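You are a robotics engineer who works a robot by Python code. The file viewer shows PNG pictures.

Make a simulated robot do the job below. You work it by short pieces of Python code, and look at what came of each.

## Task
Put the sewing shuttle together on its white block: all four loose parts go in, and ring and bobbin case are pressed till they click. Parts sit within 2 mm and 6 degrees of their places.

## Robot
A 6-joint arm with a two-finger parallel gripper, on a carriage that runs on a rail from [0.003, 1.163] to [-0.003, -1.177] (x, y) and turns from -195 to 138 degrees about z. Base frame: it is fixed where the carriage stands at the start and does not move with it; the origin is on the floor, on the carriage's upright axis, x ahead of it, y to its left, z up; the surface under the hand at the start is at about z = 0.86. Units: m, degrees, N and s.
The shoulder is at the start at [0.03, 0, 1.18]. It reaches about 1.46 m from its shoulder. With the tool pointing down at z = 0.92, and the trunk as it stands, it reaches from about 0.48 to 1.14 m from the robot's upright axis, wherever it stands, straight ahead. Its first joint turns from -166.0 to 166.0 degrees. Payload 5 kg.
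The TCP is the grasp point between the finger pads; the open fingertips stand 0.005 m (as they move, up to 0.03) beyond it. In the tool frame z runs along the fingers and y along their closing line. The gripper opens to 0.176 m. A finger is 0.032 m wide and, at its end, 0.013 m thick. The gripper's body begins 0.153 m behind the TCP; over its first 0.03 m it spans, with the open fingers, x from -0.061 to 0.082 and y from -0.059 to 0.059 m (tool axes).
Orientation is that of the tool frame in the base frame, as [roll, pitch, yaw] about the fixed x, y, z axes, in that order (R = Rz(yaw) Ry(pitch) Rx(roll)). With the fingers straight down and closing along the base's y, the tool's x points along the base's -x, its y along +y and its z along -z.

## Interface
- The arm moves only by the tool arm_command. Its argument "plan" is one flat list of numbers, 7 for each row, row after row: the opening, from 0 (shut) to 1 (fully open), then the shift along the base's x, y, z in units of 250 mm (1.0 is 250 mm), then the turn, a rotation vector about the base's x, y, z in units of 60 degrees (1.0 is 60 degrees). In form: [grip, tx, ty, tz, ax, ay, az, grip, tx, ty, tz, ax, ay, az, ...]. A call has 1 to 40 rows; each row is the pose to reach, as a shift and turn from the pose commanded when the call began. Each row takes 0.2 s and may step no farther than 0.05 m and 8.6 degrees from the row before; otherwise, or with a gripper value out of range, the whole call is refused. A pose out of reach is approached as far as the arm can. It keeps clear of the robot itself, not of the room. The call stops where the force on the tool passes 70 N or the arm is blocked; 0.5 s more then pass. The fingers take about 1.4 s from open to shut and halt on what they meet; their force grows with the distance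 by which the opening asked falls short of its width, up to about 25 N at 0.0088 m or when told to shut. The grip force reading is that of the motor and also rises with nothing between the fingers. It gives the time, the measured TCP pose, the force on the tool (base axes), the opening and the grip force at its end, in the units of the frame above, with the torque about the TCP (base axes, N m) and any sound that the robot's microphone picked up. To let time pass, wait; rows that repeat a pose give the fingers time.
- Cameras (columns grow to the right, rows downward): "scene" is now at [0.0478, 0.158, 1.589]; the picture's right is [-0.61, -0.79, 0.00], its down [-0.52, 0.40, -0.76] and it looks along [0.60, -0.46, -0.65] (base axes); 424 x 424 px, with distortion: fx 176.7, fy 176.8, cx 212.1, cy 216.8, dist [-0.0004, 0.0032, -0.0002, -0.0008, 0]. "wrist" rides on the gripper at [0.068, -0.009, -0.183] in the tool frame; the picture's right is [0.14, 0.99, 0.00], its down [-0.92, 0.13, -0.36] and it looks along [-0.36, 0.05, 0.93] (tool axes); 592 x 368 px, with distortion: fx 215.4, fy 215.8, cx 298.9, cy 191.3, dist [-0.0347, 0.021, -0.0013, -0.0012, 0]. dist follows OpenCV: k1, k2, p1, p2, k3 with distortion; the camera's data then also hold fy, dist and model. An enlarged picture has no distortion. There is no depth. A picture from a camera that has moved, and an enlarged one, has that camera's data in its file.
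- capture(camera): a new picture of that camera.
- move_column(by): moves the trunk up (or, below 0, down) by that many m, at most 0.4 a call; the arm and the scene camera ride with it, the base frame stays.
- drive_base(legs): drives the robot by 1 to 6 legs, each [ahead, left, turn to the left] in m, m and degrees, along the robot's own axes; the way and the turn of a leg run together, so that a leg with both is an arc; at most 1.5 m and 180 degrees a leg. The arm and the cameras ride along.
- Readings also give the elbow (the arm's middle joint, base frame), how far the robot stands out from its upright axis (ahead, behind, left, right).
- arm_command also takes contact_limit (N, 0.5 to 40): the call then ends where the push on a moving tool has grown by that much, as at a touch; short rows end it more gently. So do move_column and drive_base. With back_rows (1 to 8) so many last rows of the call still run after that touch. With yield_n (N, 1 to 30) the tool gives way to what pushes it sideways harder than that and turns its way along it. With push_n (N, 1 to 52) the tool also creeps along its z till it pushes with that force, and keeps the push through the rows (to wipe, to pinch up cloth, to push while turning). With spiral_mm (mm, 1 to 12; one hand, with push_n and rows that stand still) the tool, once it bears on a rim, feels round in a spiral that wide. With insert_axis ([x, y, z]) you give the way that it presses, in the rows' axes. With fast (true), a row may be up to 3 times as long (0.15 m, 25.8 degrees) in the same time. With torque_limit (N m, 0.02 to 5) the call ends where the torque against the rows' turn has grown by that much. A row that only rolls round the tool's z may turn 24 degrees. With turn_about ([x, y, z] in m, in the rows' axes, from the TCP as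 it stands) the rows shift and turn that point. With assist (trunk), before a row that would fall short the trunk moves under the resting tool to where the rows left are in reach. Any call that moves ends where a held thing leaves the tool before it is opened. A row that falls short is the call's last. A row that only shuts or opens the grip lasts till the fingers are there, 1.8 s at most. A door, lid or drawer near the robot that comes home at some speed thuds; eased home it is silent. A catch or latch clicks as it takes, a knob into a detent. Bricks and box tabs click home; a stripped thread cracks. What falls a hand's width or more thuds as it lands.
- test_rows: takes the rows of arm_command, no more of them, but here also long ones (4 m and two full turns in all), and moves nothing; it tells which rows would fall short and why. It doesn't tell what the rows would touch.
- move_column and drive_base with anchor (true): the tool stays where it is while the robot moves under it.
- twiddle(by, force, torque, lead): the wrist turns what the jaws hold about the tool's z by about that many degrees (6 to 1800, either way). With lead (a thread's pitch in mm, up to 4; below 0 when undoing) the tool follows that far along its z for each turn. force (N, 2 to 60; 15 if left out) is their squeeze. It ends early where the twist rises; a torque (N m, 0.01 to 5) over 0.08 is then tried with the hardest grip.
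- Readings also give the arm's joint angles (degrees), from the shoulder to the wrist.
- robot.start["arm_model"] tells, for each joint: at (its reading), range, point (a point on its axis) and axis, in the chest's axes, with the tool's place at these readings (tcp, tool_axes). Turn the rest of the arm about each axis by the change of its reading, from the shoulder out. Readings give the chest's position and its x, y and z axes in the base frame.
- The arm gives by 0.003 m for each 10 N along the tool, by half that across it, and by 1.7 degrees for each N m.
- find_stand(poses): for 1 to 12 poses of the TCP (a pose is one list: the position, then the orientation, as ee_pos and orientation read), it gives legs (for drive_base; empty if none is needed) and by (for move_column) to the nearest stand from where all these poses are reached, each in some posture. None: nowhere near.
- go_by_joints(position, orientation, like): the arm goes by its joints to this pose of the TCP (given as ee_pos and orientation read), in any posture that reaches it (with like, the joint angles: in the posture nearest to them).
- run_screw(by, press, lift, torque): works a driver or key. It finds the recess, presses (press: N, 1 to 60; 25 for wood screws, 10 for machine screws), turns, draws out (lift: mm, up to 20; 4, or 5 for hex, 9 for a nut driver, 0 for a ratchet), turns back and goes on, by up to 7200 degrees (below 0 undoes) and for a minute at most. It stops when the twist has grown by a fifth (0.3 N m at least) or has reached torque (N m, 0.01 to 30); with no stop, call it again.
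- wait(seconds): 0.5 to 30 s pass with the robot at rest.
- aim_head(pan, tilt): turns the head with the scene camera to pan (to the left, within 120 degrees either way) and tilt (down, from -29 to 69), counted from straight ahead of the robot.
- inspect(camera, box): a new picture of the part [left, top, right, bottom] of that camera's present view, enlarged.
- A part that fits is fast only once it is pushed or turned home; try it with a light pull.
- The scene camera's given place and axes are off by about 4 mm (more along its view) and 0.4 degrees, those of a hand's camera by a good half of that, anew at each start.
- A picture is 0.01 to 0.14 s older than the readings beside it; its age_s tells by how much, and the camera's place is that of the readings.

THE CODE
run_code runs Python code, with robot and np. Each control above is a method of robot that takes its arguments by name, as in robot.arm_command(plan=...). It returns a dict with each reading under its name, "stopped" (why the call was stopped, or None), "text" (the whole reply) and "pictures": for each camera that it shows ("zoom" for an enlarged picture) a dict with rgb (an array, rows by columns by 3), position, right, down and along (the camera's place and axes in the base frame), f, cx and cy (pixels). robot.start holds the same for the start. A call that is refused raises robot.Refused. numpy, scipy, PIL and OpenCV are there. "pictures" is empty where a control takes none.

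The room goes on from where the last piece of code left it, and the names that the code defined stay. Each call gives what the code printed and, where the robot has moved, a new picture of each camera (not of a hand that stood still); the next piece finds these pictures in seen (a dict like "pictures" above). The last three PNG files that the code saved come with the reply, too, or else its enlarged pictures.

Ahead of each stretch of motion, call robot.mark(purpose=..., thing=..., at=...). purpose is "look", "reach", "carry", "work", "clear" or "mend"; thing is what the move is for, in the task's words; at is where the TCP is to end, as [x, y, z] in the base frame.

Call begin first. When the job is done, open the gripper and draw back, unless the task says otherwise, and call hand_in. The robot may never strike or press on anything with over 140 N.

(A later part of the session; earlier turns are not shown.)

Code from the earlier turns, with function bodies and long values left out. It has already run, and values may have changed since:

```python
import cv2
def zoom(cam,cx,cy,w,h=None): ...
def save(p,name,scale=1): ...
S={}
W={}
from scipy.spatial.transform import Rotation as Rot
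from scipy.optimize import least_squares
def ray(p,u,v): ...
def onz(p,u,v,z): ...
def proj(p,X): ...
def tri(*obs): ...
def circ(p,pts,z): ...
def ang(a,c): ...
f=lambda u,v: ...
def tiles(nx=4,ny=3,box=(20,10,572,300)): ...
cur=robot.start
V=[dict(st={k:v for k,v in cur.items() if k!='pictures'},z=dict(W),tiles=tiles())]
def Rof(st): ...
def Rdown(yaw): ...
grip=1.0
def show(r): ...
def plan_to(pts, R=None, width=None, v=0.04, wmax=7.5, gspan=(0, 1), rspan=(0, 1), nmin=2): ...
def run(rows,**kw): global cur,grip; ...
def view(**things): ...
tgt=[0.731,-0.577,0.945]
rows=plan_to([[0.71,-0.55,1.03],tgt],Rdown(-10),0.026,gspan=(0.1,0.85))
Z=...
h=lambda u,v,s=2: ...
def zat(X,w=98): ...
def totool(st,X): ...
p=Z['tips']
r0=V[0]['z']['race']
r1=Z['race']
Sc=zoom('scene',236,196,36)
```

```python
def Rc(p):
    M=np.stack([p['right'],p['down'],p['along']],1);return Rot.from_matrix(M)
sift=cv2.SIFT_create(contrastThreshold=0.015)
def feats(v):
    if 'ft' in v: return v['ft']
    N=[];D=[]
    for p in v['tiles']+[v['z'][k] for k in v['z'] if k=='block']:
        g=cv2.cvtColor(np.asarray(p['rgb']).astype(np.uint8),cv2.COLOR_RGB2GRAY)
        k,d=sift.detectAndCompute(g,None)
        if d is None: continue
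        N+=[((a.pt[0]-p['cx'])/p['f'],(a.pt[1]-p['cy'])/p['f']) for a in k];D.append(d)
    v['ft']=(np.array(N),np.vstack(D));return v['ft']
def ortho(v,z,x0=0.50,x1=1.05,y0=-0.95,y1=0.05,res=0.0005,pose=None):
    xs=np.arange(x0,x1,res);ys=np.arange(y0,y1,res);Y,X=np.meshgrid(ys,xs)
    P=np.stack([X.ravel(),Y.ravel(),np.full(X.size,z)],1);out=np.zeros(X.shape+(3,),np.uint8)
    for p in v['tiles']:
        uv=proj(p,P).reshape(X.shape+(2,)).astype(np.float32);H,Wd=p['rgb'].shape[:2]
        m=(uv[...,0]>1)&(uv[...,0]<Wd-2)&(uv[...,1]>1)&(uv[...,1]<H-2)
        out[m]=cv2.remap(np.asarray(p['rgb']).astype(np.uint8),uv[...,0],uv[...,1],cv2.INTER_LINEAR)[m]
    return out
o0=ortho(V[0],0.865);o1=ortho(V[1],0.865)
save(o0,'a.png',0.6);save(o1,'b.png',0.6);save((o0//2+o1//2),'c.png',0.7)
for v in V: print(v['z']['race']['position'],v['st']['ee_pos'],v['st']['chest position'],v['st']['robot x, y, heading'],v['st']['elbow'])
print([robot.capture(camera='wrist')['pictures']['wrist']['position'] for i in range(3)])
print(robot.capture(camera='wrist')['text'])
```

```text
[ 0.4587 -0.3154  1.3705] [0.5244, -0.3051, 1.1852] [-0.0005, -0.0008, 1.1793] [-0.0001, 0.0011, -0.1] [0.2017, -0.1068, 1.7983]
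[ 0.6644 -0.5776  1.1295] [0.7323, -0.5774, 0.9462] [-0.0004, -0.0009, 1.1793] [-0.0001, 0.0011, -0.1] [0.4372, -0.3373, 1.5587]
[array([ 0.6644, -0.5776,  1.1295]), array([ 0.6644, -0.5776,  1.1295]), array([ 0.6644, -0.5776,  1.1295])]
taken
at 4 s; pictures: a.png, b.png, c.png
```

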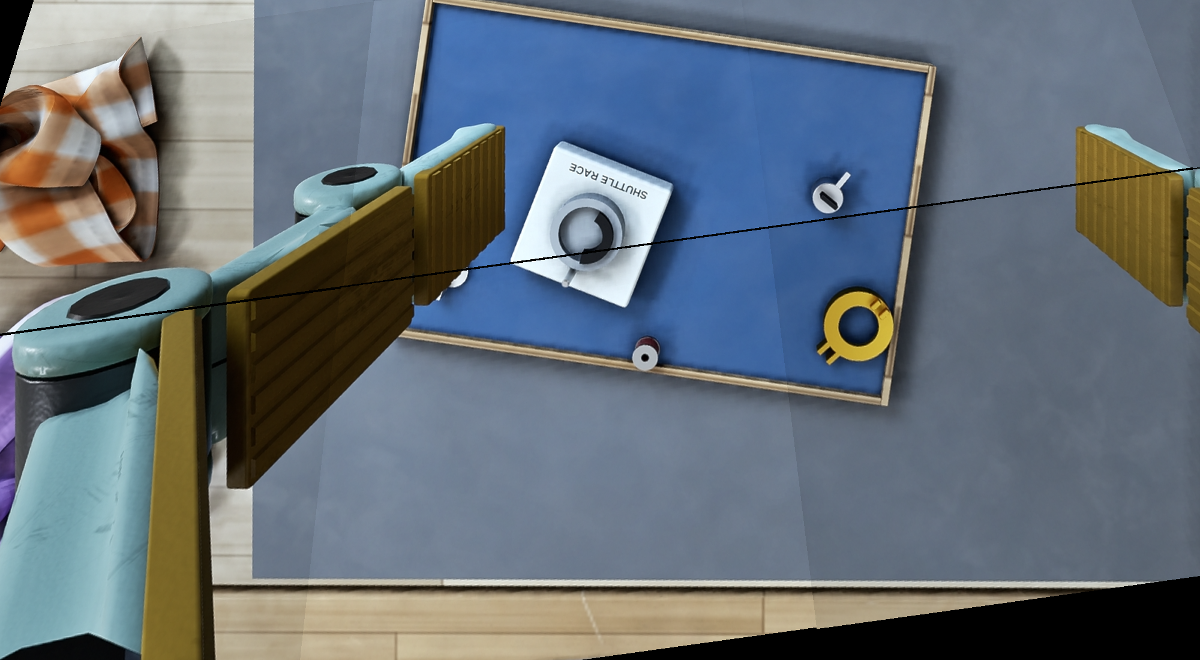

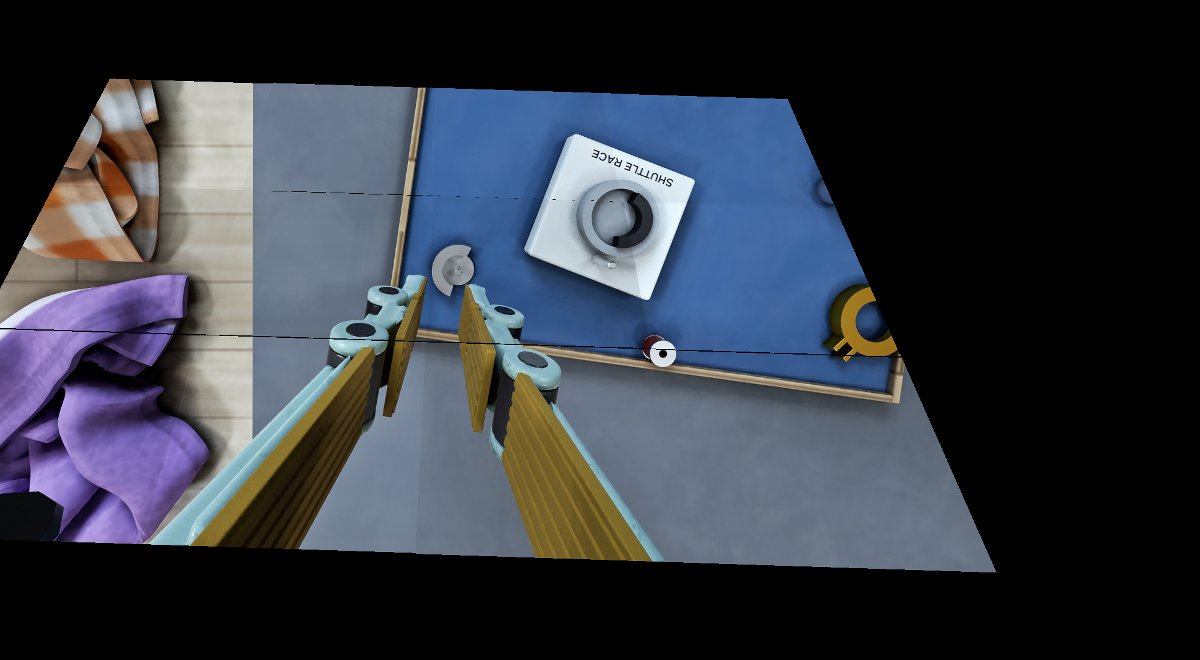

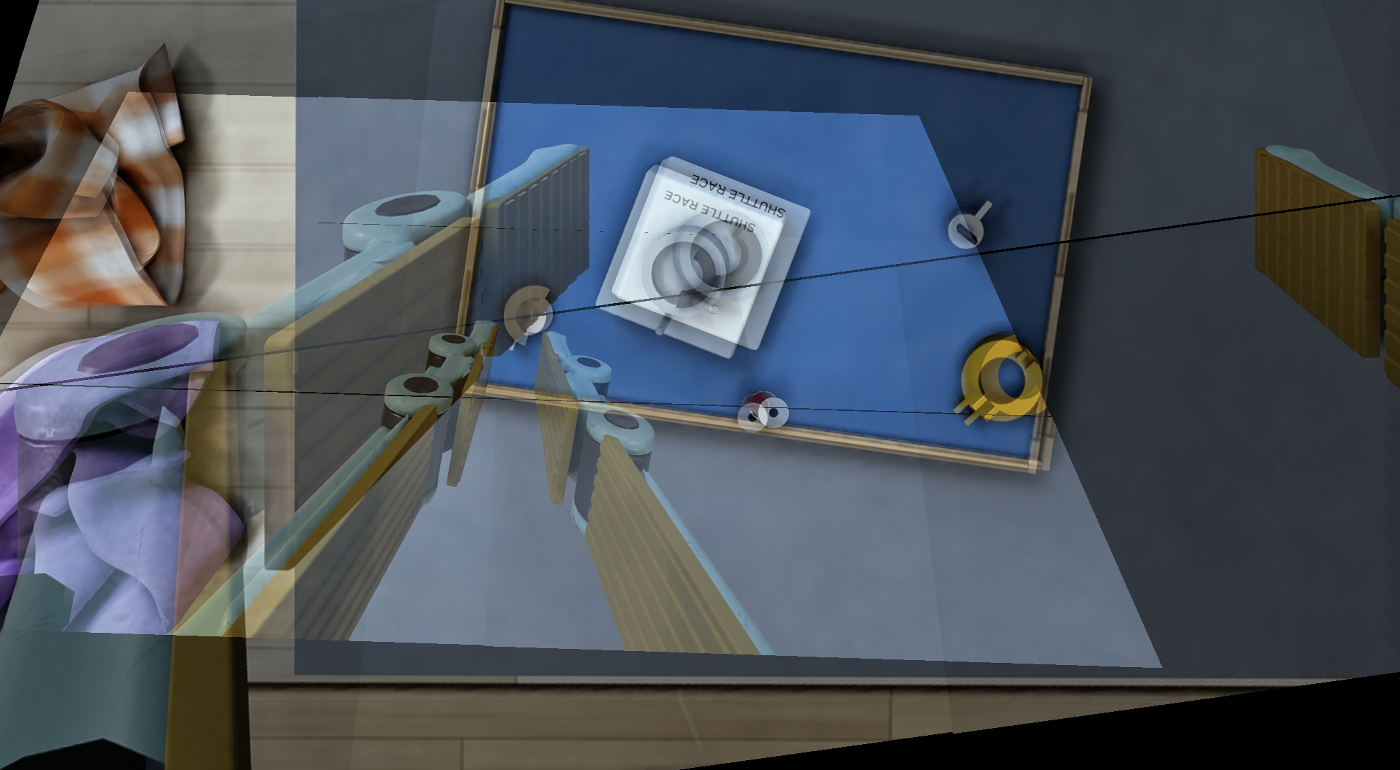

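```python
from scipy.ndimage import map_coordinates,gaussian_filter
def arc(x,y,z,r,a0=0,a1=360,n=None):
    n=n or 48;a=np.radians(a0+(a1-a0)*(np.arange(n)+.5)/n)
    return np.stack([x+r*np.cos(a),y+r*np.sin(a),np.full(n,z)],1)/1000,np.stack([-np.sin(a),np.cos(a),0*a],1)
def seg(A,B,n=8,m=0.12):
    A=np.array(A,float);B=np.array(B,float);t=np.linspace(m,1-m,n)[:,None]
    return (A+(B-A)*t)/1000,np.tile((B-A)/np.linalg.norm(B-A),(n,1))
def pol(x,y,z,r,a,l=0): a=np.radians(a);return [x+r*np.cos(a)-l*np.sin(a),y+r*np.sin(a)+l*np.cos(a),z]
M=dict(rx=679,ry=-451.3,rz=899.5,rRo=28,rRi=21.4,dz=902.2,dRo=21.2,dRi=13.7,d0=-11.5,d1=148,fz=893,bz=887,px=711,py=-463.8,pz=911.3,pr=1.9,
 hx=722,hy=-568.5,hz=881,hRo=21,hRi=13,h0=151,h1=341,hdz=-8,hRd=13,hsz=8,hsr=2,hbz=-10,
 bx=786,by=-409,bzt=883,bR=10.25,br=3.2,gx=761,gy=-237,gz=882,gRo=28,gRi=16.3,ga=-48.4,gfi=3.3,gfo=6.3,gfl=38)
def curve(m,name,a=None):
    a=a or ()
    R=(m['rx'],m['ry']);H=(m['hx'],m['hy']);G=(m['gx'],m['gy'])
    if name=='rimo':return arc(*R,m['rz'],m['rRo'],*a)
    if name=='rimi':return arc(*R,m['rz'],m['rRi'],*(a or (165,335)))
    if name=='drvo':return arc(*R,m['dz'],m['dRo'],*(a or (-8,145)),n=24)
    if name=='drvi':return arc(*R,m['dz'],m['dRi'],*(a or (-8,145)),n=16)
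    if name=='drvf':return arc(*R,m['fz'],m['dRi'],*(a or (-8,145)),n=16)
    if name in('d0','d1'):return seg(pol(*R,m['dz'],m['dRi'],m[name]),pol(*R,m['dz'],m['dRo'],m[name]))
    if name=='pin':return arc(m['px'],m['py'],m['pz'],m['pr'],n=12)
    if name=='ho':return arc(*H,m['hz'],m['hRo'],*(a or (m['h0']+3,m['h1']-3)))
    if name=='hi':return arc(*H,m['hz'],m['hRi'],*(a or (m['h0']+5,m['h1']-5)),n=24)
    if name=='hb':return arc(*H,m['hz']+m['hbz'],m['hRo'],*a,n=12)
    if name=='hd':return arc(*H,m['hz']+m['hdz'],m['hRd'],*(a or (-5,120)),n=24)
    if name=='hs':return arc(*H,m['hz']+m['hsz'],m['hsr'],n=12)
    if name in('h0','h1'):return seg(pol(*H,m['hz'],m['hRi'],m[name]),pol(*H,m['hz'],m['hRo'],m[name]))
    if name=='bo':return arc(m['bx'],m['by'],m['bzt'],m['bR'],*a,n=32)
    if name=='bi':return arc(m['bx'],m['by'],m['bzt'],m['br'],*a,n=16)
    if name=='go':return arc(*G,m['gz'],m['gRo'],*(a or (m['ga']+20,m['ga']+340)))
    if name=='gi':return arc(*G,m['gz'],m['gRi'],*a,n=32)
    return extra(m,name,a)
def adj(p,d):
    q=dict(p);Q=Rot.from_rotvec(d[3:],degrees=True);q['position']=p['position']+np.array(d[:3])/1000
    A=(Q*Rc(p)).as_matrix();q['right'],q['down'],q['along']=A.T;return q
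def find(p,P,T,rad,thr=4):
    if 'sm' not in p: p['sm']=gaussian_filter(np.asarray(p['rgb']).astype(float),(0.7,0.7,0))
    uv=proj(p,P);t=proj(p,P+T*1e-4)-uv;t/=np.linalg.norm(t,axis=1)[:,None];n=np.stack([-t[:,1],t[:,0]],1)
    s=np.arange(-rad-1,rad+1.01,0.25);pr=0
    for k in(-1,0,1):
        g=uv[:,None]+n[:,None]*s[None,:,None]+t[:,None]*k
        pr=pr+np.stack([map_coordinates(p['sm'][...,c],[g[...,1],g[...,0]],order=1,mode='nearest') for c in range(3)],2)/3
    G=np.linalg.norm(pr[:,4:]-pr[:,:-4],axis=2);ss=s[2:-2];i=G.argmax(1);H,Wd=p['sm'].shape[:2]
    ok=(i>0)&(i<len(ss)-1)&(G.max(1)>thr)&(uv[:,0]>3)&(uv[:,0]<Wd-4)&(uv[:,1]>3)&(uv[:,1]<H-4)
    i=np.clip(i,1,len(ss)-2);j=np.arange(len(i));a,b,c=G[j,i-1],G[j,i],G[j,i+1]
    o=ss[i]+0.25*np.clip(0.5*(a-c)/(a-2*b+c-1e-9),-1,1)
    return uv+n*o[:,None],n,ok
def nm(c): return (c,None) if isinstance(c,str) else (c[0],c[1:])
def fit(m,free,obs,cams,sig,rads=(6,3,2),pts=(),prior={}):
    m=dict(m);cams={k:np.array(v,float) for k,v in cams.items()};ck=list(sig);m0=dict(m)
    def un(x):
        mm=dict(m);mm.update(zip(free,x));cc=dict(cams)
        for i,k in enumerate(ck):cc[k]=x[len(free)+6*i:len(free)+6*i+6]
        return mm,cc
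    for rad in rads:
        E=[]
        for k,p,cs in obs:
            q=adj(p,cams[k]);E.append([find(q,*curve(m,*nm(c)),rad) for c in cs]);
            if 'sm' in q:p['sm']=q['sm']
        def res(x):
            mm,cc=un(x);r=[]
            for (k,p,cs),e in zip(obs,E):
                q=adj(p,cc[k]);sc=min(1,1300/p['f'])/0.4
                for c,(uv,n,ok) in zip(cs,e):
                    d=(((proj(q,curve(mm,*nm(c))[0])-uv)*n).sum(1))[ok]*sc;r.append(np.sign(d)*np.sqrt(np.log1p(d*d)))
            for k,p,fn,uv,sg in pts: r.append((proj(adj(p,cc[k]),np.array(fn(mm))/1000)[0]-uv)/sg)
            for k in ck:r.append(cc[k]/np.repeat(sig[k],3))
            r.append([(mm[k]-m0[k])/prior.get(k,10) for k in free])
            return np.concatenate(r)
        x0=np.r_[[m[k] for k in free],np.concatenate([cams[k] for k in ck]) if ck else []]
        so=least_squares(lambda d:res(x0+d),np.zeros(len(x0)),diff_step=None,max_nfev=25);m,cams=un(x0+so.x)
    sd=np.sqrt(np.diag(np.linalg.pinv(so.jac.T@so.jac)))
    print('rms',np.sqrt(np.mean(so.fun**2)).round(2),' '.join(f"{k}={m[k]:.2f}±{s:.2f}" for k,s in zip(free,sd)));print({k:cams[k].round(2) for k in ck})
    return m,cams
def over(p,m,cs,d=np.zeros(6),s=2):
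    q=adj(p,d);im=cv2.resize(np.asarray(p['rgb']).astype(np.uint8),None,fx=s,fy=s,interpolation=cv2.INTER_CUBIC)
    for c in cs:
        for u,v in (proj(q,curve(m,*nm(c))[0])+.5)*s-.5: cv2.circle(im,(int(round(u*8)),int(round(v*8))),10,(255,0,0),-1,cv2.LINE_AA,3)
    return im
Z0=V[0]['z'];Z1=V[1]['z']
c=circ(Z1['hook'],[h(779,131),h(680,108),h(463,320),h(612,519),h(530,165)],0.881);M['hx'],M['hy'],M['hRo']=c*1000;print(c)
X,e=tri((Z0['bob'],290,193.5),(Z1['bob'],*h(577,264,1.5)));M['bx'],M['by'],M['bzt']=X*1000;print(X,e)
X,e=tri((Z0['ring'],311,175),(Z1['ring'],*h(715,256,1.5)));M['gx'],M['gy'],M['gz']=X*1000;print(X,e)
obs=[(0,Z0['race'],['rimo','rimi',('drvo',-8,50),('drvi',90,145),'d0','d1']),(1,Z1['race'],['rimo','rimi','drvo','drvi','drvf','d0','d1','pin']),(1,Z1['race2'],['rimo','rimi','drvo']),
 (1,Z1['hook'],['ho','hi','hd','hs','h0','h1']),(0,Z0['bob'],['bo','bi']),(1,Z1['bob'],['bo','bi']),(0,Z0['ring'],['go','gi']),(1,Z1['ring'],['go','gi'])]
pts=[(0,Z0['hook'],lambda m:pol(m['hx'],m['hy'],m['hz'],m['hRo'],m['h1']),h(316,416,1.5),1.0),(0,Z0['race'],lambda m:[m['px'],m['py'],m['pz']],(217,309),0.7)]
C={0:np.zeros(6),1:np.zeros(6)}
free=[k for k in M if k not in('bz','hbz','ga','gfi','gfo','gfl')]
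M1,C=fit(M,free,obs,C,{0:(1,.25),1:(1,.25)},pts=pts)
save(over(Z1['hook'],M1,obs[3][2],C[1]),'a.png');save(over(Z1['race'],M1,obs[1][2],C[1]),'b.png');save(over(Z0['race'],M1,obs[0][2],C[0]),'c.png')
```

```text
[ 0.7222 -0.5687  0.0208]
[ 0.7863 -0.4092  0.8823] [0.13, 0.13]
[ 0.7636 -0.2365  0.8775] [0.47, 0.47]
rms 0.3 rx=679.91±0.86 ry=-450.83±0.82 rz=899.45±1.36 rRo=28.07±0.09 rRi=21.48±0.07 dz=902.44±1.35 dRo=21.36±0.07 dRi=13.49±0.05 d0=-11.37±0.19 d1=148.82±0.18 fz=894.45±1.37 px=711.83±0.92 py=-462.89±0.85 pz=910.91±1.34 pr=2.01±0.02 hx=723.03±0.98 hy=-568.56±0.94 hz=879.45±1.54 hRo=20.97±0.09 hRi=12.67±0.06 h0=150.49±0.20 h1=341.12±0.20 hdz=-7.13±0.19 hRd=12.88±0.07 hsz=4.85±0.16 hsr=2.00±0.03 bx=787.35±1.11 by=-408.27±0.96 bzt=881.96±1.45 bR=10.27±0.04 br=3.23±0.02 gx=764.20±1.22 gy=-235.56±1.22 gz=878.07±1.48 gRo=28.07±0.10 gRi=16.47±0.06
{0: array([-0.27,  0.32, -0.63,  0.03, -0.09,  0.08]), 1: array([ 0.23, -0.36,  0.63,  0.14, -0.01, -0.08])}
at 4 s; pictures: a.png, b.png, c.png
```

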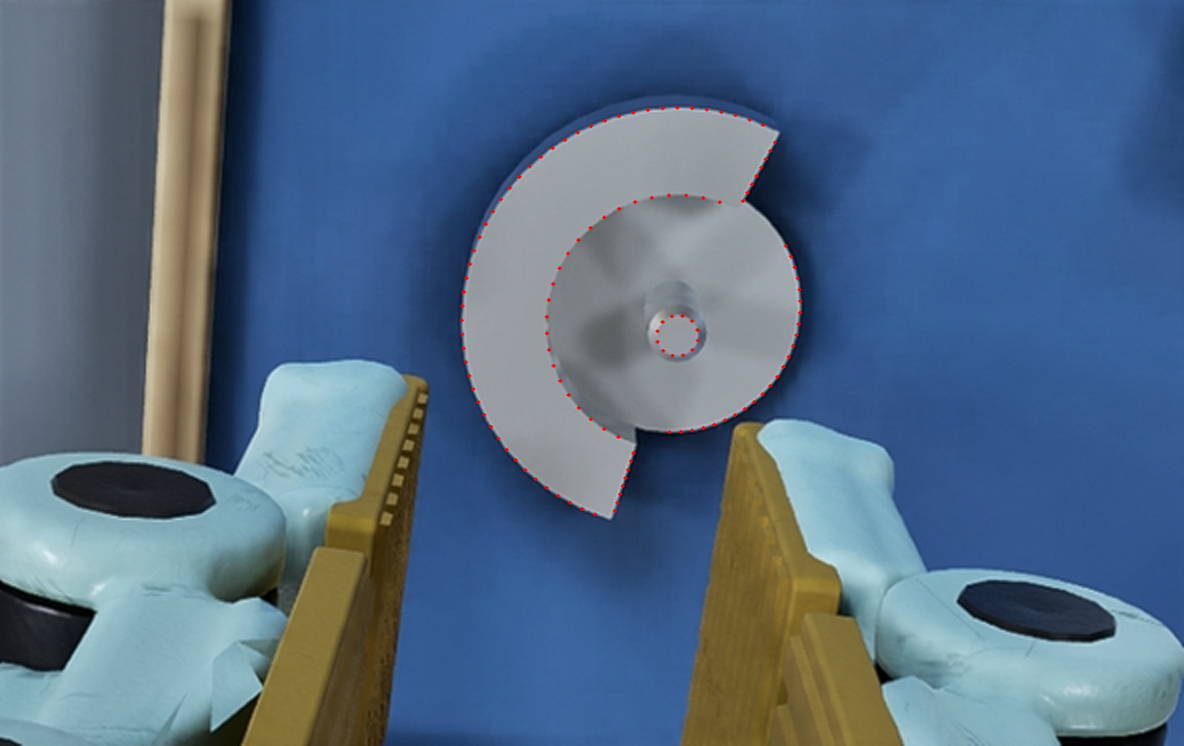

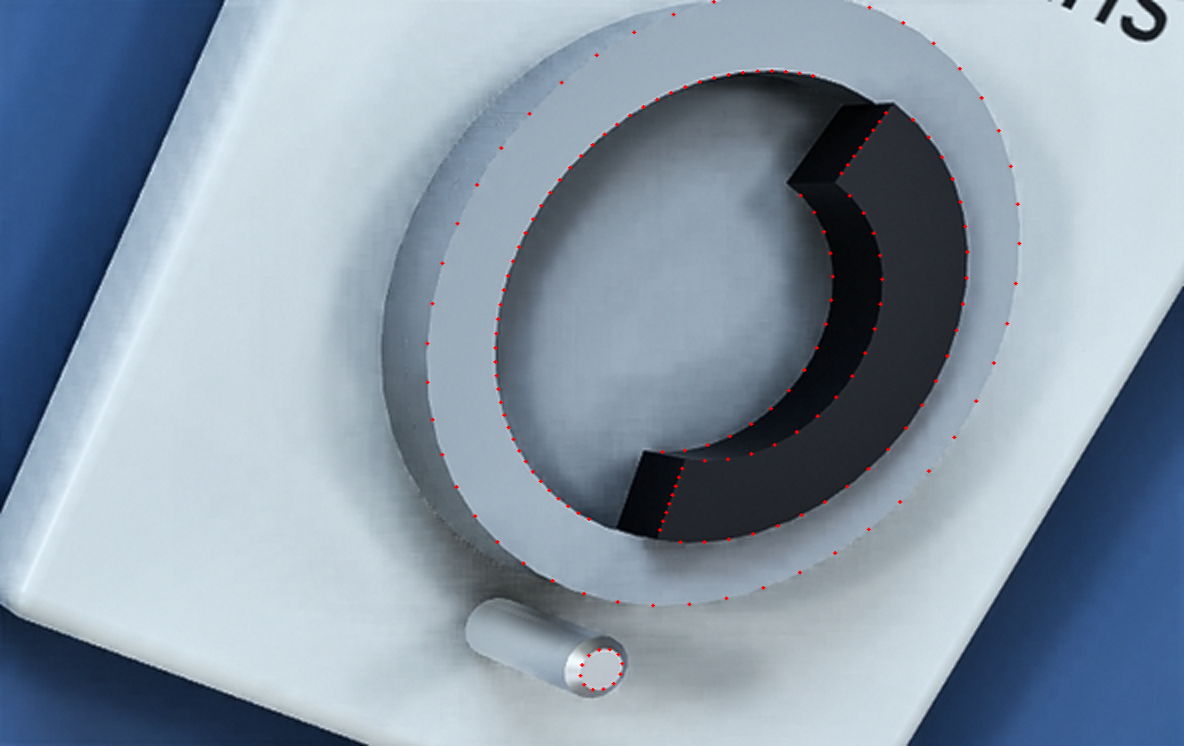

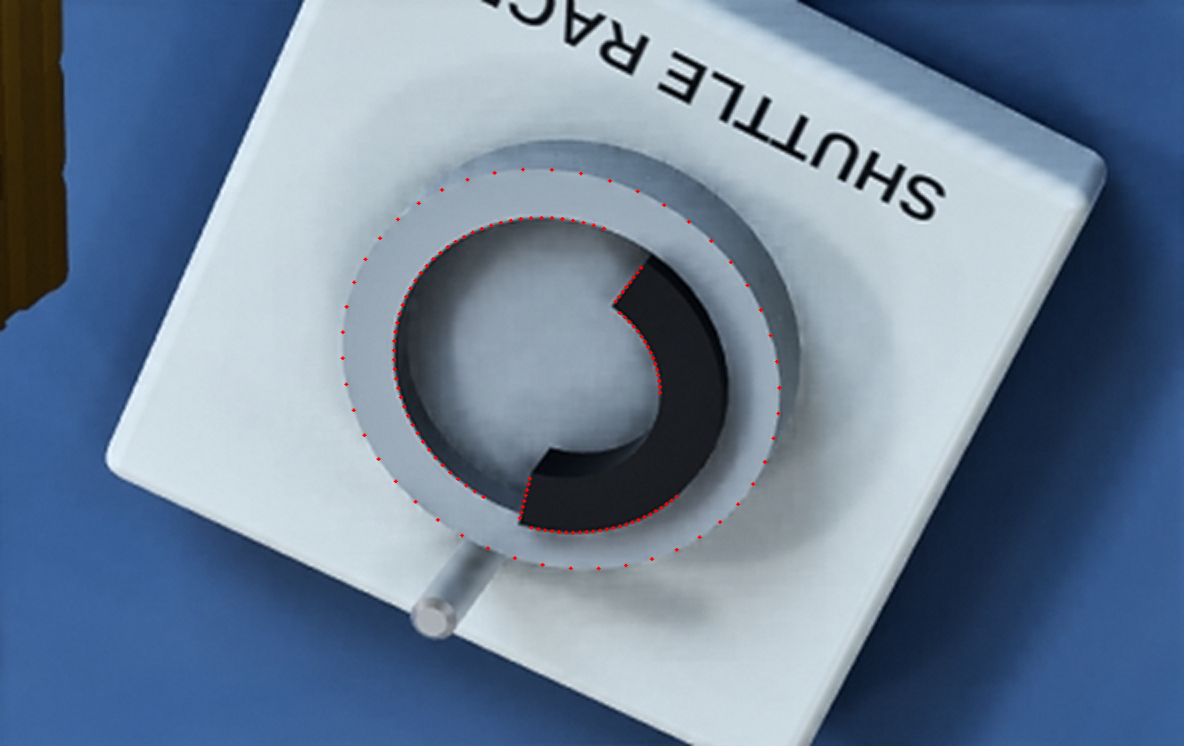

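```python
S1={'tips':zoom('scene',236,196,28),'hook':zoom('scene',236,202.5,16),'race':zoom('scene',227,212,28),'ring':zoom('scene',190.5,219,24),'bob':zoom('scene',211,207,16),'case':zoom('scene',204.5,227.5,20)}
print(S1['hook']['position'],S['hook']['position'],Sc['position'])
m=M1
P0=[(S1['bob'],[m['bx'],m['by'],m['bzt']],(213,205)),(S1['ring'],[m['gx'],m['gy'],m['gz']],(218,217)),(S1['race'],[m['px'],m['py'],m['pz']],h(274,167,1.5)),(S1['race'],[m['rx'],m['ry'],m['rz']],h(313,276,1.5)),
(S1['hook'],pol(m['hx'],m['hy'],m['hz'],21,m['h1']),f(230,150)),(S1['hook'],pol(m['hx'],m['hy'],m['hz'],21,m['h0']),f(475,605))]
so=least_squares(lambda d:np.r_[np.concatenate([proj(adj(p,d),np.array(X)/1000)[0]-uv for p,X,uv in P0]),d/np.repeat([6,.5],3)],np.zeros(6));print(so.x,so.fun)
C['s']=so.x
obsS=[('s',S1['hook'],['ho','hi','hd',('hb',155,200)]),('s',S1['race'],['rimo','rimi',('drvo',-8,50),('drvi',90,145),'ho','hi','hd']),('s',S1['ring'],['go','gi']),('s',S1['bob'],['bo','bi'])]
M1['hbz']=-9
M2,C=fit(M1,free+['hbz'],obs+obsS,C,{0:(1,.25),1:(1,.25),'s':(6,.5)},rads=(3,2),pts=pts)
im=over(S1['hook'],M2,obsS[0][2]+['hs'],C['s'],8)[170*8:275*8,155*8:270*8];save(im,'a.png')
save(S1['tips']['rgb'][60:260,120:320],'b.png',5)
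save(Z1['tips']['rgb'][90:310,140:440],'c.png',4)
```

```text
[0.0479 0.158  1.589 ] [0.0478 0.158  1.589 ] [0.0479 0.158  1.589 ]
[-0.775  -0.2572  3.2962 -0.2256  0.0177 -0.1924] [ 0.1404 -0.2062 -0.3275 -0.1139 -0.4538  2.0036  0.4559 -1.2286 -0.3737  0.624   0.5822 -1.0693 -0.1292 -0.0429  0.5494 -0.4512  0.0353 -0.3849]
rms 0.32 rx=679.92±0.84 ry=-450.66±0.80 rz=899.41±1.25 rRo=28.07±0.08 rRi=21.48±0.07 dz=902.41±1.24 dRo=21.36±0.07 dRi=13.49±0.05 d0=-11.40±0.17 d1=148.82±0.17 fz=894.42±1.26 px=711.84±0.89 py=-462.73±0.83 pz=910.85±1.24 pr=2.01±0.02 hx=723.02±0.95 hy=-568.39±0.92 hz=879.32±1.32 hRo=20.97±0.07 hRi=12.66±0.05 h0=150.46±0.18 h1=341.11±0.18 hdz=-7.12±0.10 hRd=12.89±0.05 hsz=4.85±0.16 hsr=2.00±0.03 bx=787.39±1.05 by=-408.10±0.92 bzt=881.87±1.32 bR=10.27±0.03 br=3.23±0.02 gx=764.27±1.13 gy=-235.39±1.10 gz=878.04±1.34 gRo=28.08±0.09 gRi=16.47±0.05 hbz=-11.02±0.20
{0: array([-0.16,  0.24, -0.61,  0.06, -0.09,  0.07]), 1: array([ 0.23, -0.21,  0.55,  0.15, -0.01, -0.09]), 's': array([-2.48, -1.26,  2.5 , -0.13, -0.12, -0.2 ])}
at 4 s; pictures: a.png, b.png, c.png
```

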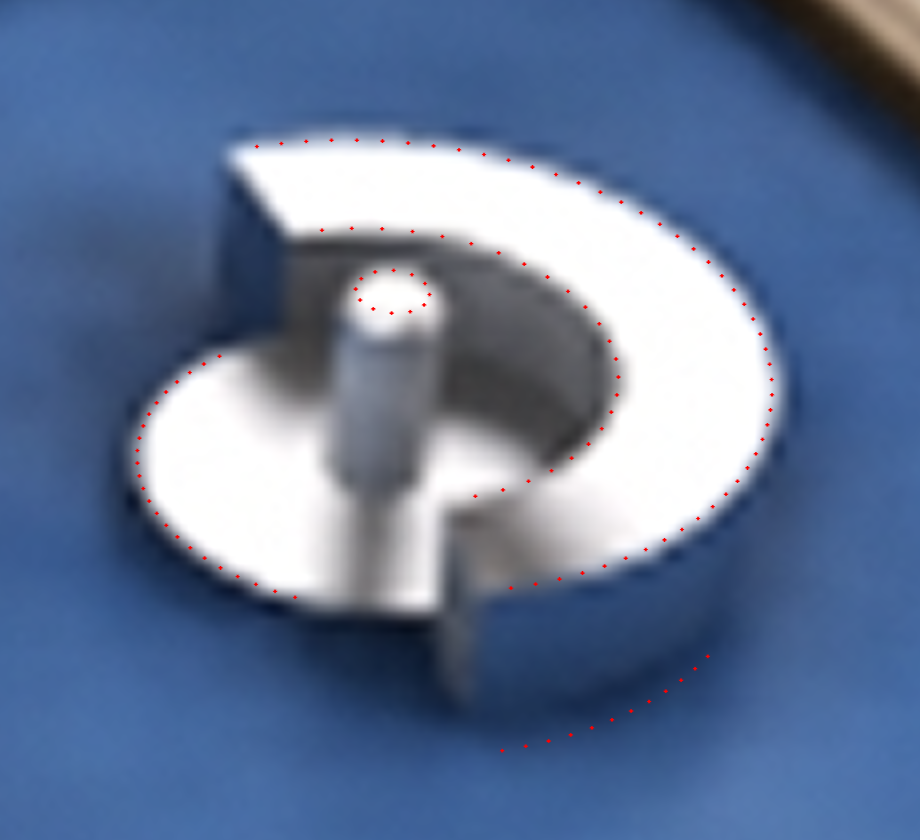

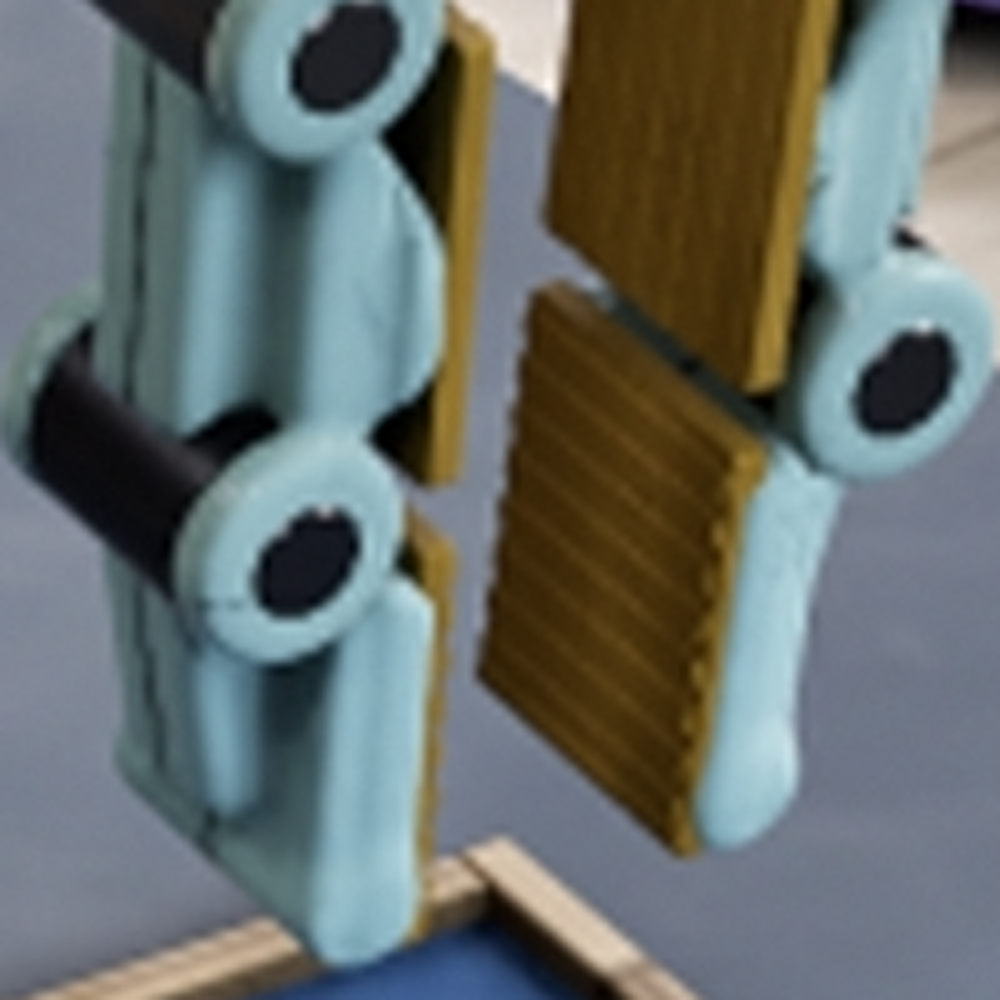

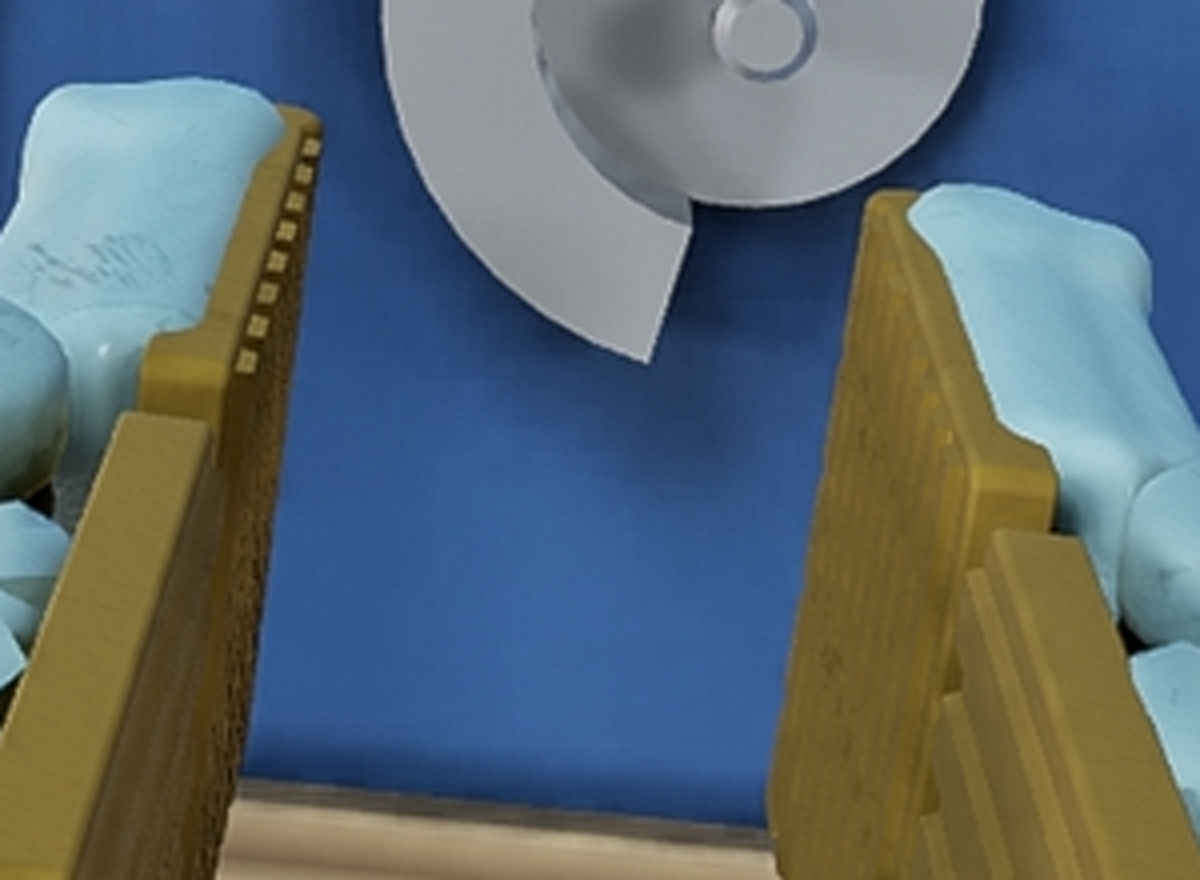

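```python
ps=adj(S1['tips'],C['s']);pw=adj(Z1['tips'],C[1])
fs=lambda u,v:tuple(np.array(h(u,v,5))+[120,60]);fw=lambda u,v:tuple(np.array(h(u,v,4))+[140,90])
for n,a,b in [('near tip -y',fs(679,854),fw(320,118)),('far tip -y',fs(479,678),fw(248,735)),('hub -y',fs(905,382),h(178,334)),('hub +y',fs(307,562),h(983,443)),('pad top -y',fs(742,452),fw(222,385)),('mid pad -y',fs(752,392),fw(210,425))]:
    X,e=tri((ps,*a),(pw,*b));print(n,X*1000,e,totool(cur,X)*1000)
for z in (0.921,0.923,0.925):
    A,B,D=[onz(pw,*fw(*uv),z)*1000 for uv in[(324,116),(868,192),(766,800)]]
    print(z,A,B,D,np.linalg.norm(A-B),np.linalg.norm(B-D),'mid',(A+D)/2,ang(B,A),ang(D,B))
```

```text
near tip -y [ 718.1364 -590.8462  917.5744] [0.28, 0.28] [ 11.6409 -15.7311  28.5982]
far tip -y [ 749.1868 -596.0126  917.8413] [0.27, 0.27] [-19.8354 -15.4816  28.3318]
hub -y [ 713.8158 -608.1734  962.0373] [0.02, 0.02] [ 12.9181 -33.4655 -15.8958]
hub +y [ 724.48   -547.0756  962.3123] [0.08, 0.08] [ 12.9172  28.5565 -16.0625]
pad top -y [ 718.1254 -592.7129  958.8463] [0.32, 0.32] [ 11.3308 -17.4998 -12.6769]
mid pad -y [ 717.734  -592.6924  965.1424] [0.28, 0.28] [ 11.7199 -17.5359 -18.973 ]
0.921 [ 717.4215 -590.2893  921.    ] [ 721.9038 -565.1213  921.    ] [ 752.4807 -570.4169  921.    ] 25.56397947003268 31.032074254133455 mid [ 734.9511 -580.3531  921.    ] 79.90163726034389 -9.825494497496647
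0.923 [ 716.9164 -590.1699  923.    ] [ 721.3558 -565.2428  923.    ] [ 751.6402 -570.4877  923.    ] 25.319403563972738 30.735183948517214 mid [ 734.2783 -580.3288  923.    ] 79.90163726034388 -9.825494497496386
0.925 [ 716.4113 -590.0506  925.    ] [ 720.8079 -565.3642  925.    ] [ 750.7997 -570.5584  925.    ] 25.07482765791291 30.438293642901126 mid [ 733.6055 -580.3045  925.    ] 79.90163726034389 -9.825494497496507
at 4 s; pictures: none, as the robot has not moved
```

```python
M=M2;M['hbz']=-8.5
A,B,D=[onz(pw,*fw(*uv),0.9177) for uv in[(324,116),(868,192),(766,800)]]
tocam=lambda p,X:Rc(p).inv().apply(X-p['position'])
Fc=tocam(pw,(A+D)/2);Rct=Rc(pw).inv()*Rdown(-9.95)
def tips(p): return (Rc(p).apply(Fc)+p['position'])*1000
print(tips(pw),Fc)
def rel(ds,yaw=0,**kw):
    p0=np.array(cur['ee_pos']);return plan_to(p0+np.atleast_2d(ds)/1000,Rot.from_euler('z',yaw,degrees=True)*Rof(cur),**kw)
def endat(d): return [float(x) for x in np.array(cur['ee_pos'])+np.array(d)/1000]
d=np.array([M['hx'],M['hy'],M['hz']+2.0])-tips(pw);print(d)
robot.mark(purpose='reach',thing='shuttle hook',at=endat(d))
run(rel([[d[0],d[1],d[2]*0.55],d],width=0.014,v=0.012))
hk=np.array([M['hx'],M['hy'],M['hz']])/1000;rk=np.array([M['rx'],M['ry'],M['rz']])/1000
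Z=view(hook=(hk,98),race=(rk,160),bob=([0.787,-0.408,0.88],98))
S2=zoom('scene',236,202.5,16)
save(Z['hook'],'a.png',2);save(S2['rgb'][120:290,130:300],'b.png',5)
```

```text
[ 736.0613 -580.3932  917.7   ] [-0.001  -0.0107  0.2238]
[-13.0373  12.0076 -36.3786]
{'stopped': None, 't': 5.4, 'ee_pos': [0.7184, -0.5635, 0.9094], 'orientation': [179.9, 0.2, 170.2], 'force': [0.8, -0.1, -0.2], 'torque': [-0.01, -0.01, -0.04], 'width': 0.0139, 'finger_force': 0.1, 'joint angles': [39.4, 51.1, 0.0, 85.5, 0.2, 43.3, -29.7]}
["joints allow a turn about the tool's z of: [200.0, -140.0]"]
at 5 s; pictures: scene, wrist, a.png, b.png
```

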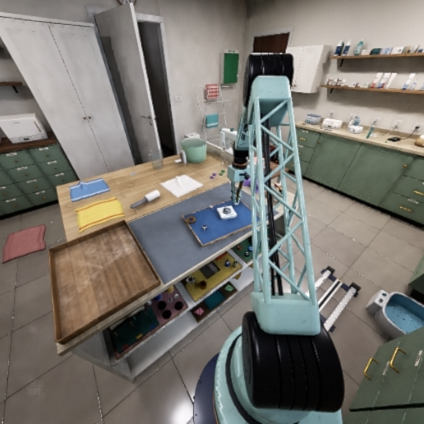

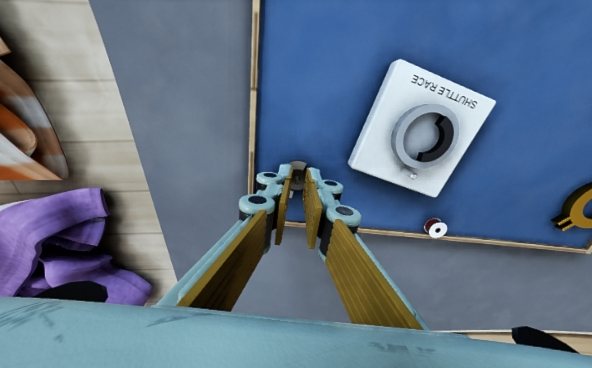

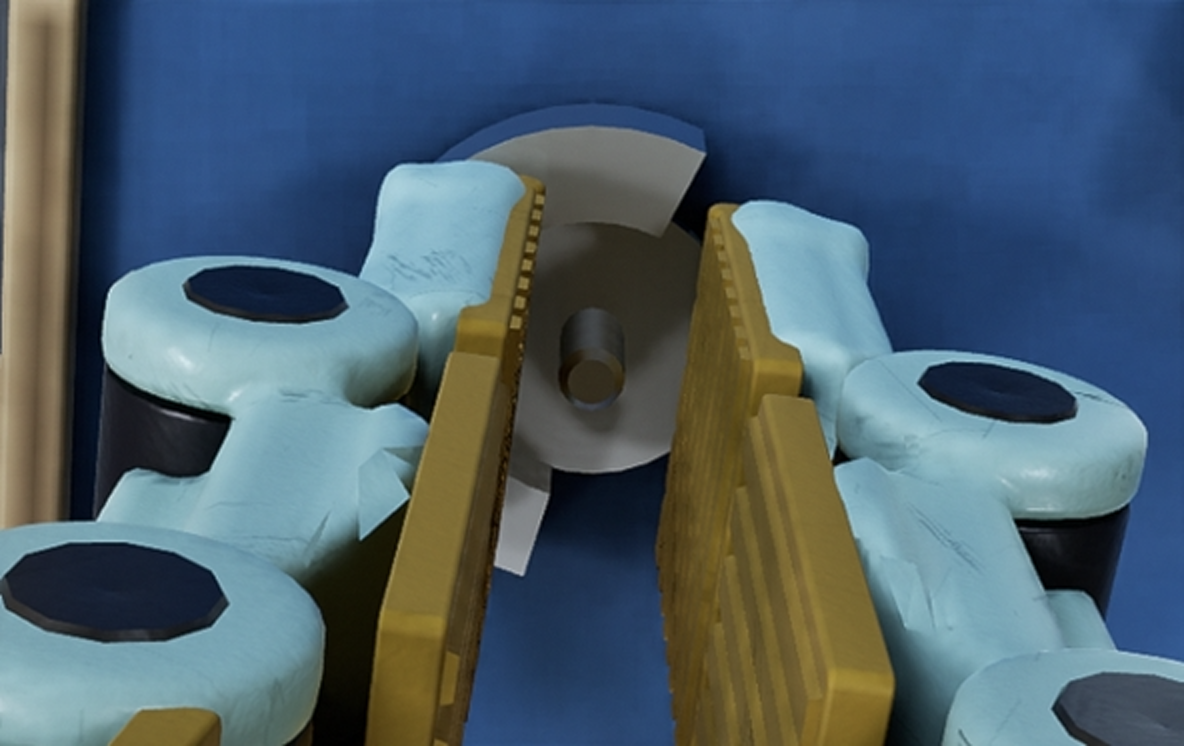

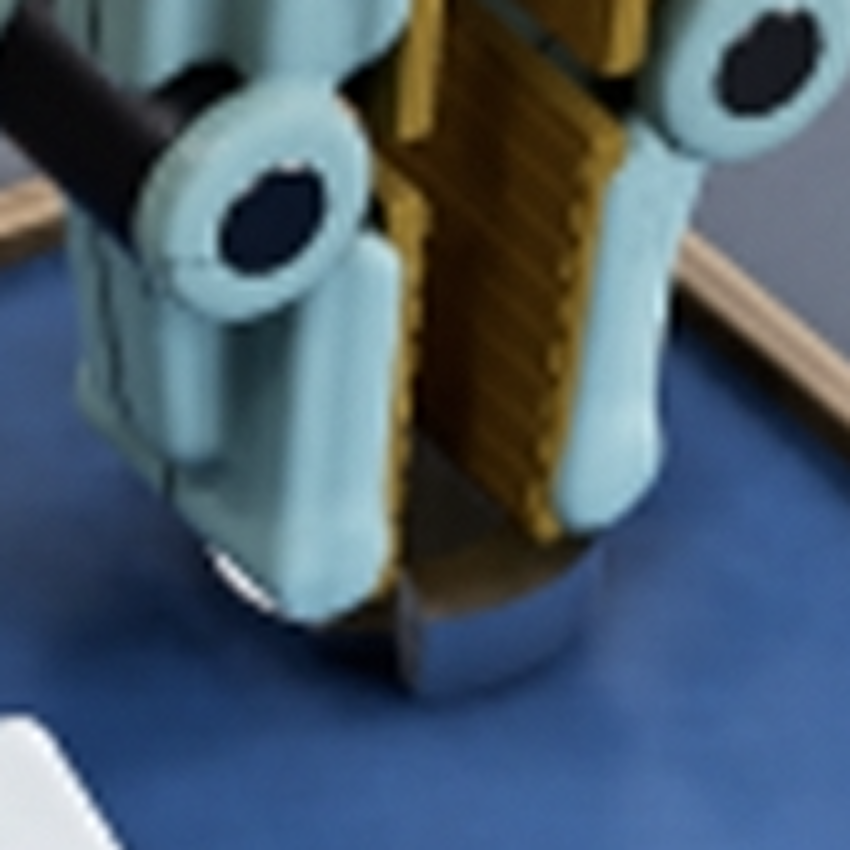

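```python
Z2=V[2]['z']
def seed(p,X,uv):
    o,d=ray(p,*uv);X=np.array(X)/1000;q=o+d*((X-o)@d);return np.r_[(X-q)*1000,0,0,0]
C[2]=seed(Z2['hook'],[M['hx'],M['hy'],M['hz']+M['hsz']],h(591,381))
obs2=[(2,Z2['hook'],[('ho',153,200),('hi',155,190),('hd',-8,20),'hs','h0','h1']),(2,Z2['race'],['rimo','rimi','drvo','drvi','drvf','d0','d1','pin']),(2,Z2['bob'],['bo','bi'])]
obsS[0]=('s',S1['hook'],['ho','hi','hd'])
M,C=fit(M,free,obs+obsS+obs2,C,{0:(1,.25),1:(1,.25),2:(1,.25),'s':(6,.5)},rads=(5,2),pts=pts)
ps=adj(S1['tips'],C['s']);pw=adj(Z1['tips'],C[1])
for n,a,b in [('near tip -y',fs(679,854),fw(320,118)),('hub -y',fs(905,382),h(178,334)),('hub +y',fs(307,562),h(983,443))]:
    X,e=tri((ps,*a),(pw,*b));print(n,X*1000,e,Rct.inv().apply(tocam(pw,X)-Fc)*1000)
p2=adj(Z2['hook'],C[2]);s2=adj(S2,C['s']);print('tips',tips(pw),tips(p2))
g=lambda u,v:tuple(np.array(h(u,v,5))+[130,120])
for n,a,b in [('near tip -y',g(538,541),h(544,184)),('hub -y',g(770,62),h(265,293)),('hub +y',g(272,221),h(998,391))]:
    X,e=tri((s2,*a),(p2,*b));print(n,X*1000,e,Rct.inv().apply(tocam(p2,X)-Fc)*1000)
def intool(p,uv,x=None,z=None):
    d=Rct.inv().apply([(uv[0]-p['cx'])/p['f'],(uv[1]-p['cy'])/p['f'],1]);o=Rct.inv().apply(-Fc)*1000
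    return o+d*((x-o[0])/d[0] if z is None else (z-o[2])/d[2])
print([intool(pw,uv,x=15.75) for uv in(fw(324,116),fw(868,192))]);print([intool(p2,uv,x=15.75) for uv in(h(546,183),h(709,205))])
print([intool(pw,uv,x=17) for uv in(h(178,334),h(983,443))]);print([intool(p2,uv,x=17) for uv in(h(265,293),h(998,391))])
save(over(Z2['hook'],M,obs2[0][2],C[2]),'a.png')
```

```text
rms 0.35 rx=679.47±0.67 ry=-450.80±0.64 rz=899.73±0.97 rRo=28.06±0.08 rRi=21.47±0.06 dz=902.73±0.97 dRo=21.34±0.06 dRi=13.47±0.04 d0=-11.46±0.15 d1=148.79±0.15 fz=894.77±0.99 px=711.37±0.70 py=-462.90±0.66 pz=911.24±0.97 pr=2.00±0.02 hx=722.51±0.74 hy=-568.44±0.70 hz=879.68±1.04 hRo=20.97±0.06 hRi=12.67±0.04 h0=150.43±0.15 h1=341.09±0.15 hdz=-7.04±0.08 hRd=12.87±0.04 hsz=4.84±0.10 hsr=1.99±0.02 bx=786.88±0.85 by=-408.34±0.75 bzt=882.21±1.03 bR=10.27±0.03 br=3.22±0.02 gx=763.83±0.96 gy=-235.75±0.98 gz=878.36±1.06 gRo=28.05±0.08 gRi=16.45±0.05
{0: array([-0.43,  0.24, -0.71,  0.04, -0.09,  0.05]), 1: array([-0.26, -0.21,  0.71,  0.14, -0.01, -0.11]), 2: array([ 0.78,  0.02, -0.08,  0.  ,  0.04, -0.02]), 's': array([-2.33, -1.55,  1.99, -0.14, -0.13, -0.22])}
near tip -y [ 717.6062 -590.8863  917.9147] [0.29, 0.29] [ 15.8974 -13.3922  -0.0521]
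hub -y [ 713.2804 -608.1937  962.3385] [0.02, 0.02] [ 17.1587 -31.1931 -44.4735]
hub +y [ 723.956  -547.149   962.6074] [0.09, 0.09] [ 17.2131  30.778  -44.7507]
tips [ 735.5821 -580.4487  917.8618] [ 722.383  -567.4759  880.9024]
near tip -y [ 705.5715 -572.0544  881.2122] [0.53, 0.53] [15.7653 -7.4182 -0.3344]
hub -y [ 700.9968 -589.3906  926.1434] [0.17, 0.17] [ 17.1878 -25.3132 -45.257 ]
hub +y [ 709.6795 -540.028   926.0828] [0.14, 0.14] [ 17.1763  24.8073 -45.2284]
[array([ 15.75  , -13.0206,   0.172 ]), array([15.75  , 12.9401, -0.0875])]
[array([15.75  , -6.9168, -1.3978]), array([15.75  ,  6.8475, -1.2877])]
[array([ 17.    , -31.2332, -44.0297]), array([ 17.    ,  30.9425, -44.309 ])]
[array([ 17.    , -25.2118, -45.0762]), array([ 17.    ,  24.9354, -45.0404])]
at 5 s; pictures: a.png
```

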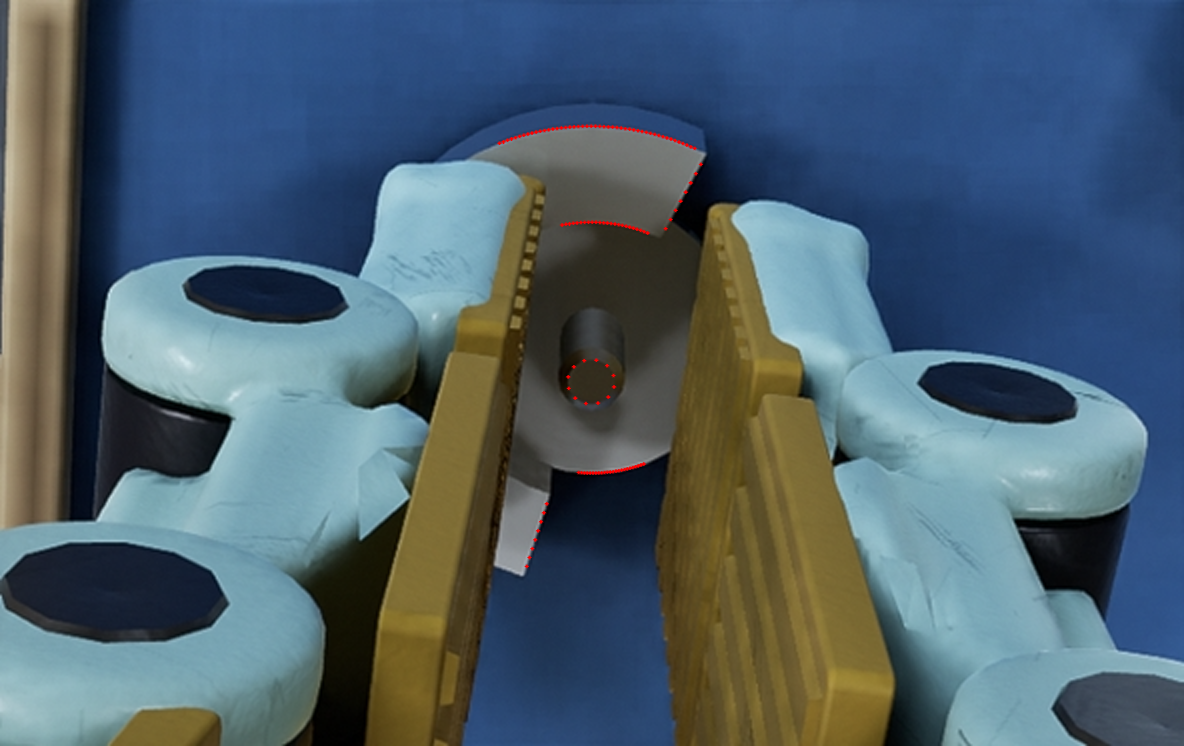

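```python
d=np.array([0.0,-0.9,-2.2])
robot.mark(purpose='reach',thing='shuttle hook',at=endat(d))
rows=[[0.010/0.176,*(d*0.7/250),0,0,0],[0.004/0.176,*(d/250),0,0,0],[0,*(d/250),0,0,0]]
run(rows)
Z=view(hook=(hk,98),race=(rk,160),bob=([0.787,-0.408,0.88],98))
S3=zoom('scene',236,202.5,16)
save(Z['hook'],'a.png',2);save(S3['rgb'][120:290,130:300],'b.png',5)
```

```text
{'stopped': None, 't': 11.0, 'ee_pos': [0.7198, -0.5651, 0.9075], 'orientation': [-179.9, 0.2, 170.3], 'force': [-0.6, -1.6, 3.1], 'torque': [-0.07, 0.05, 0.03], 'width': 0.0057, 'finger_force': 4.2, 'joint angles': [39.4, 51.2, 0.0, 85.4, 0.1, 43.3, -29.6]}
["joints allow a turn about the tool's z of: [200.0, -140.0]"]
at 11 s; pictures: scene, wrist, a.png, b.png
```

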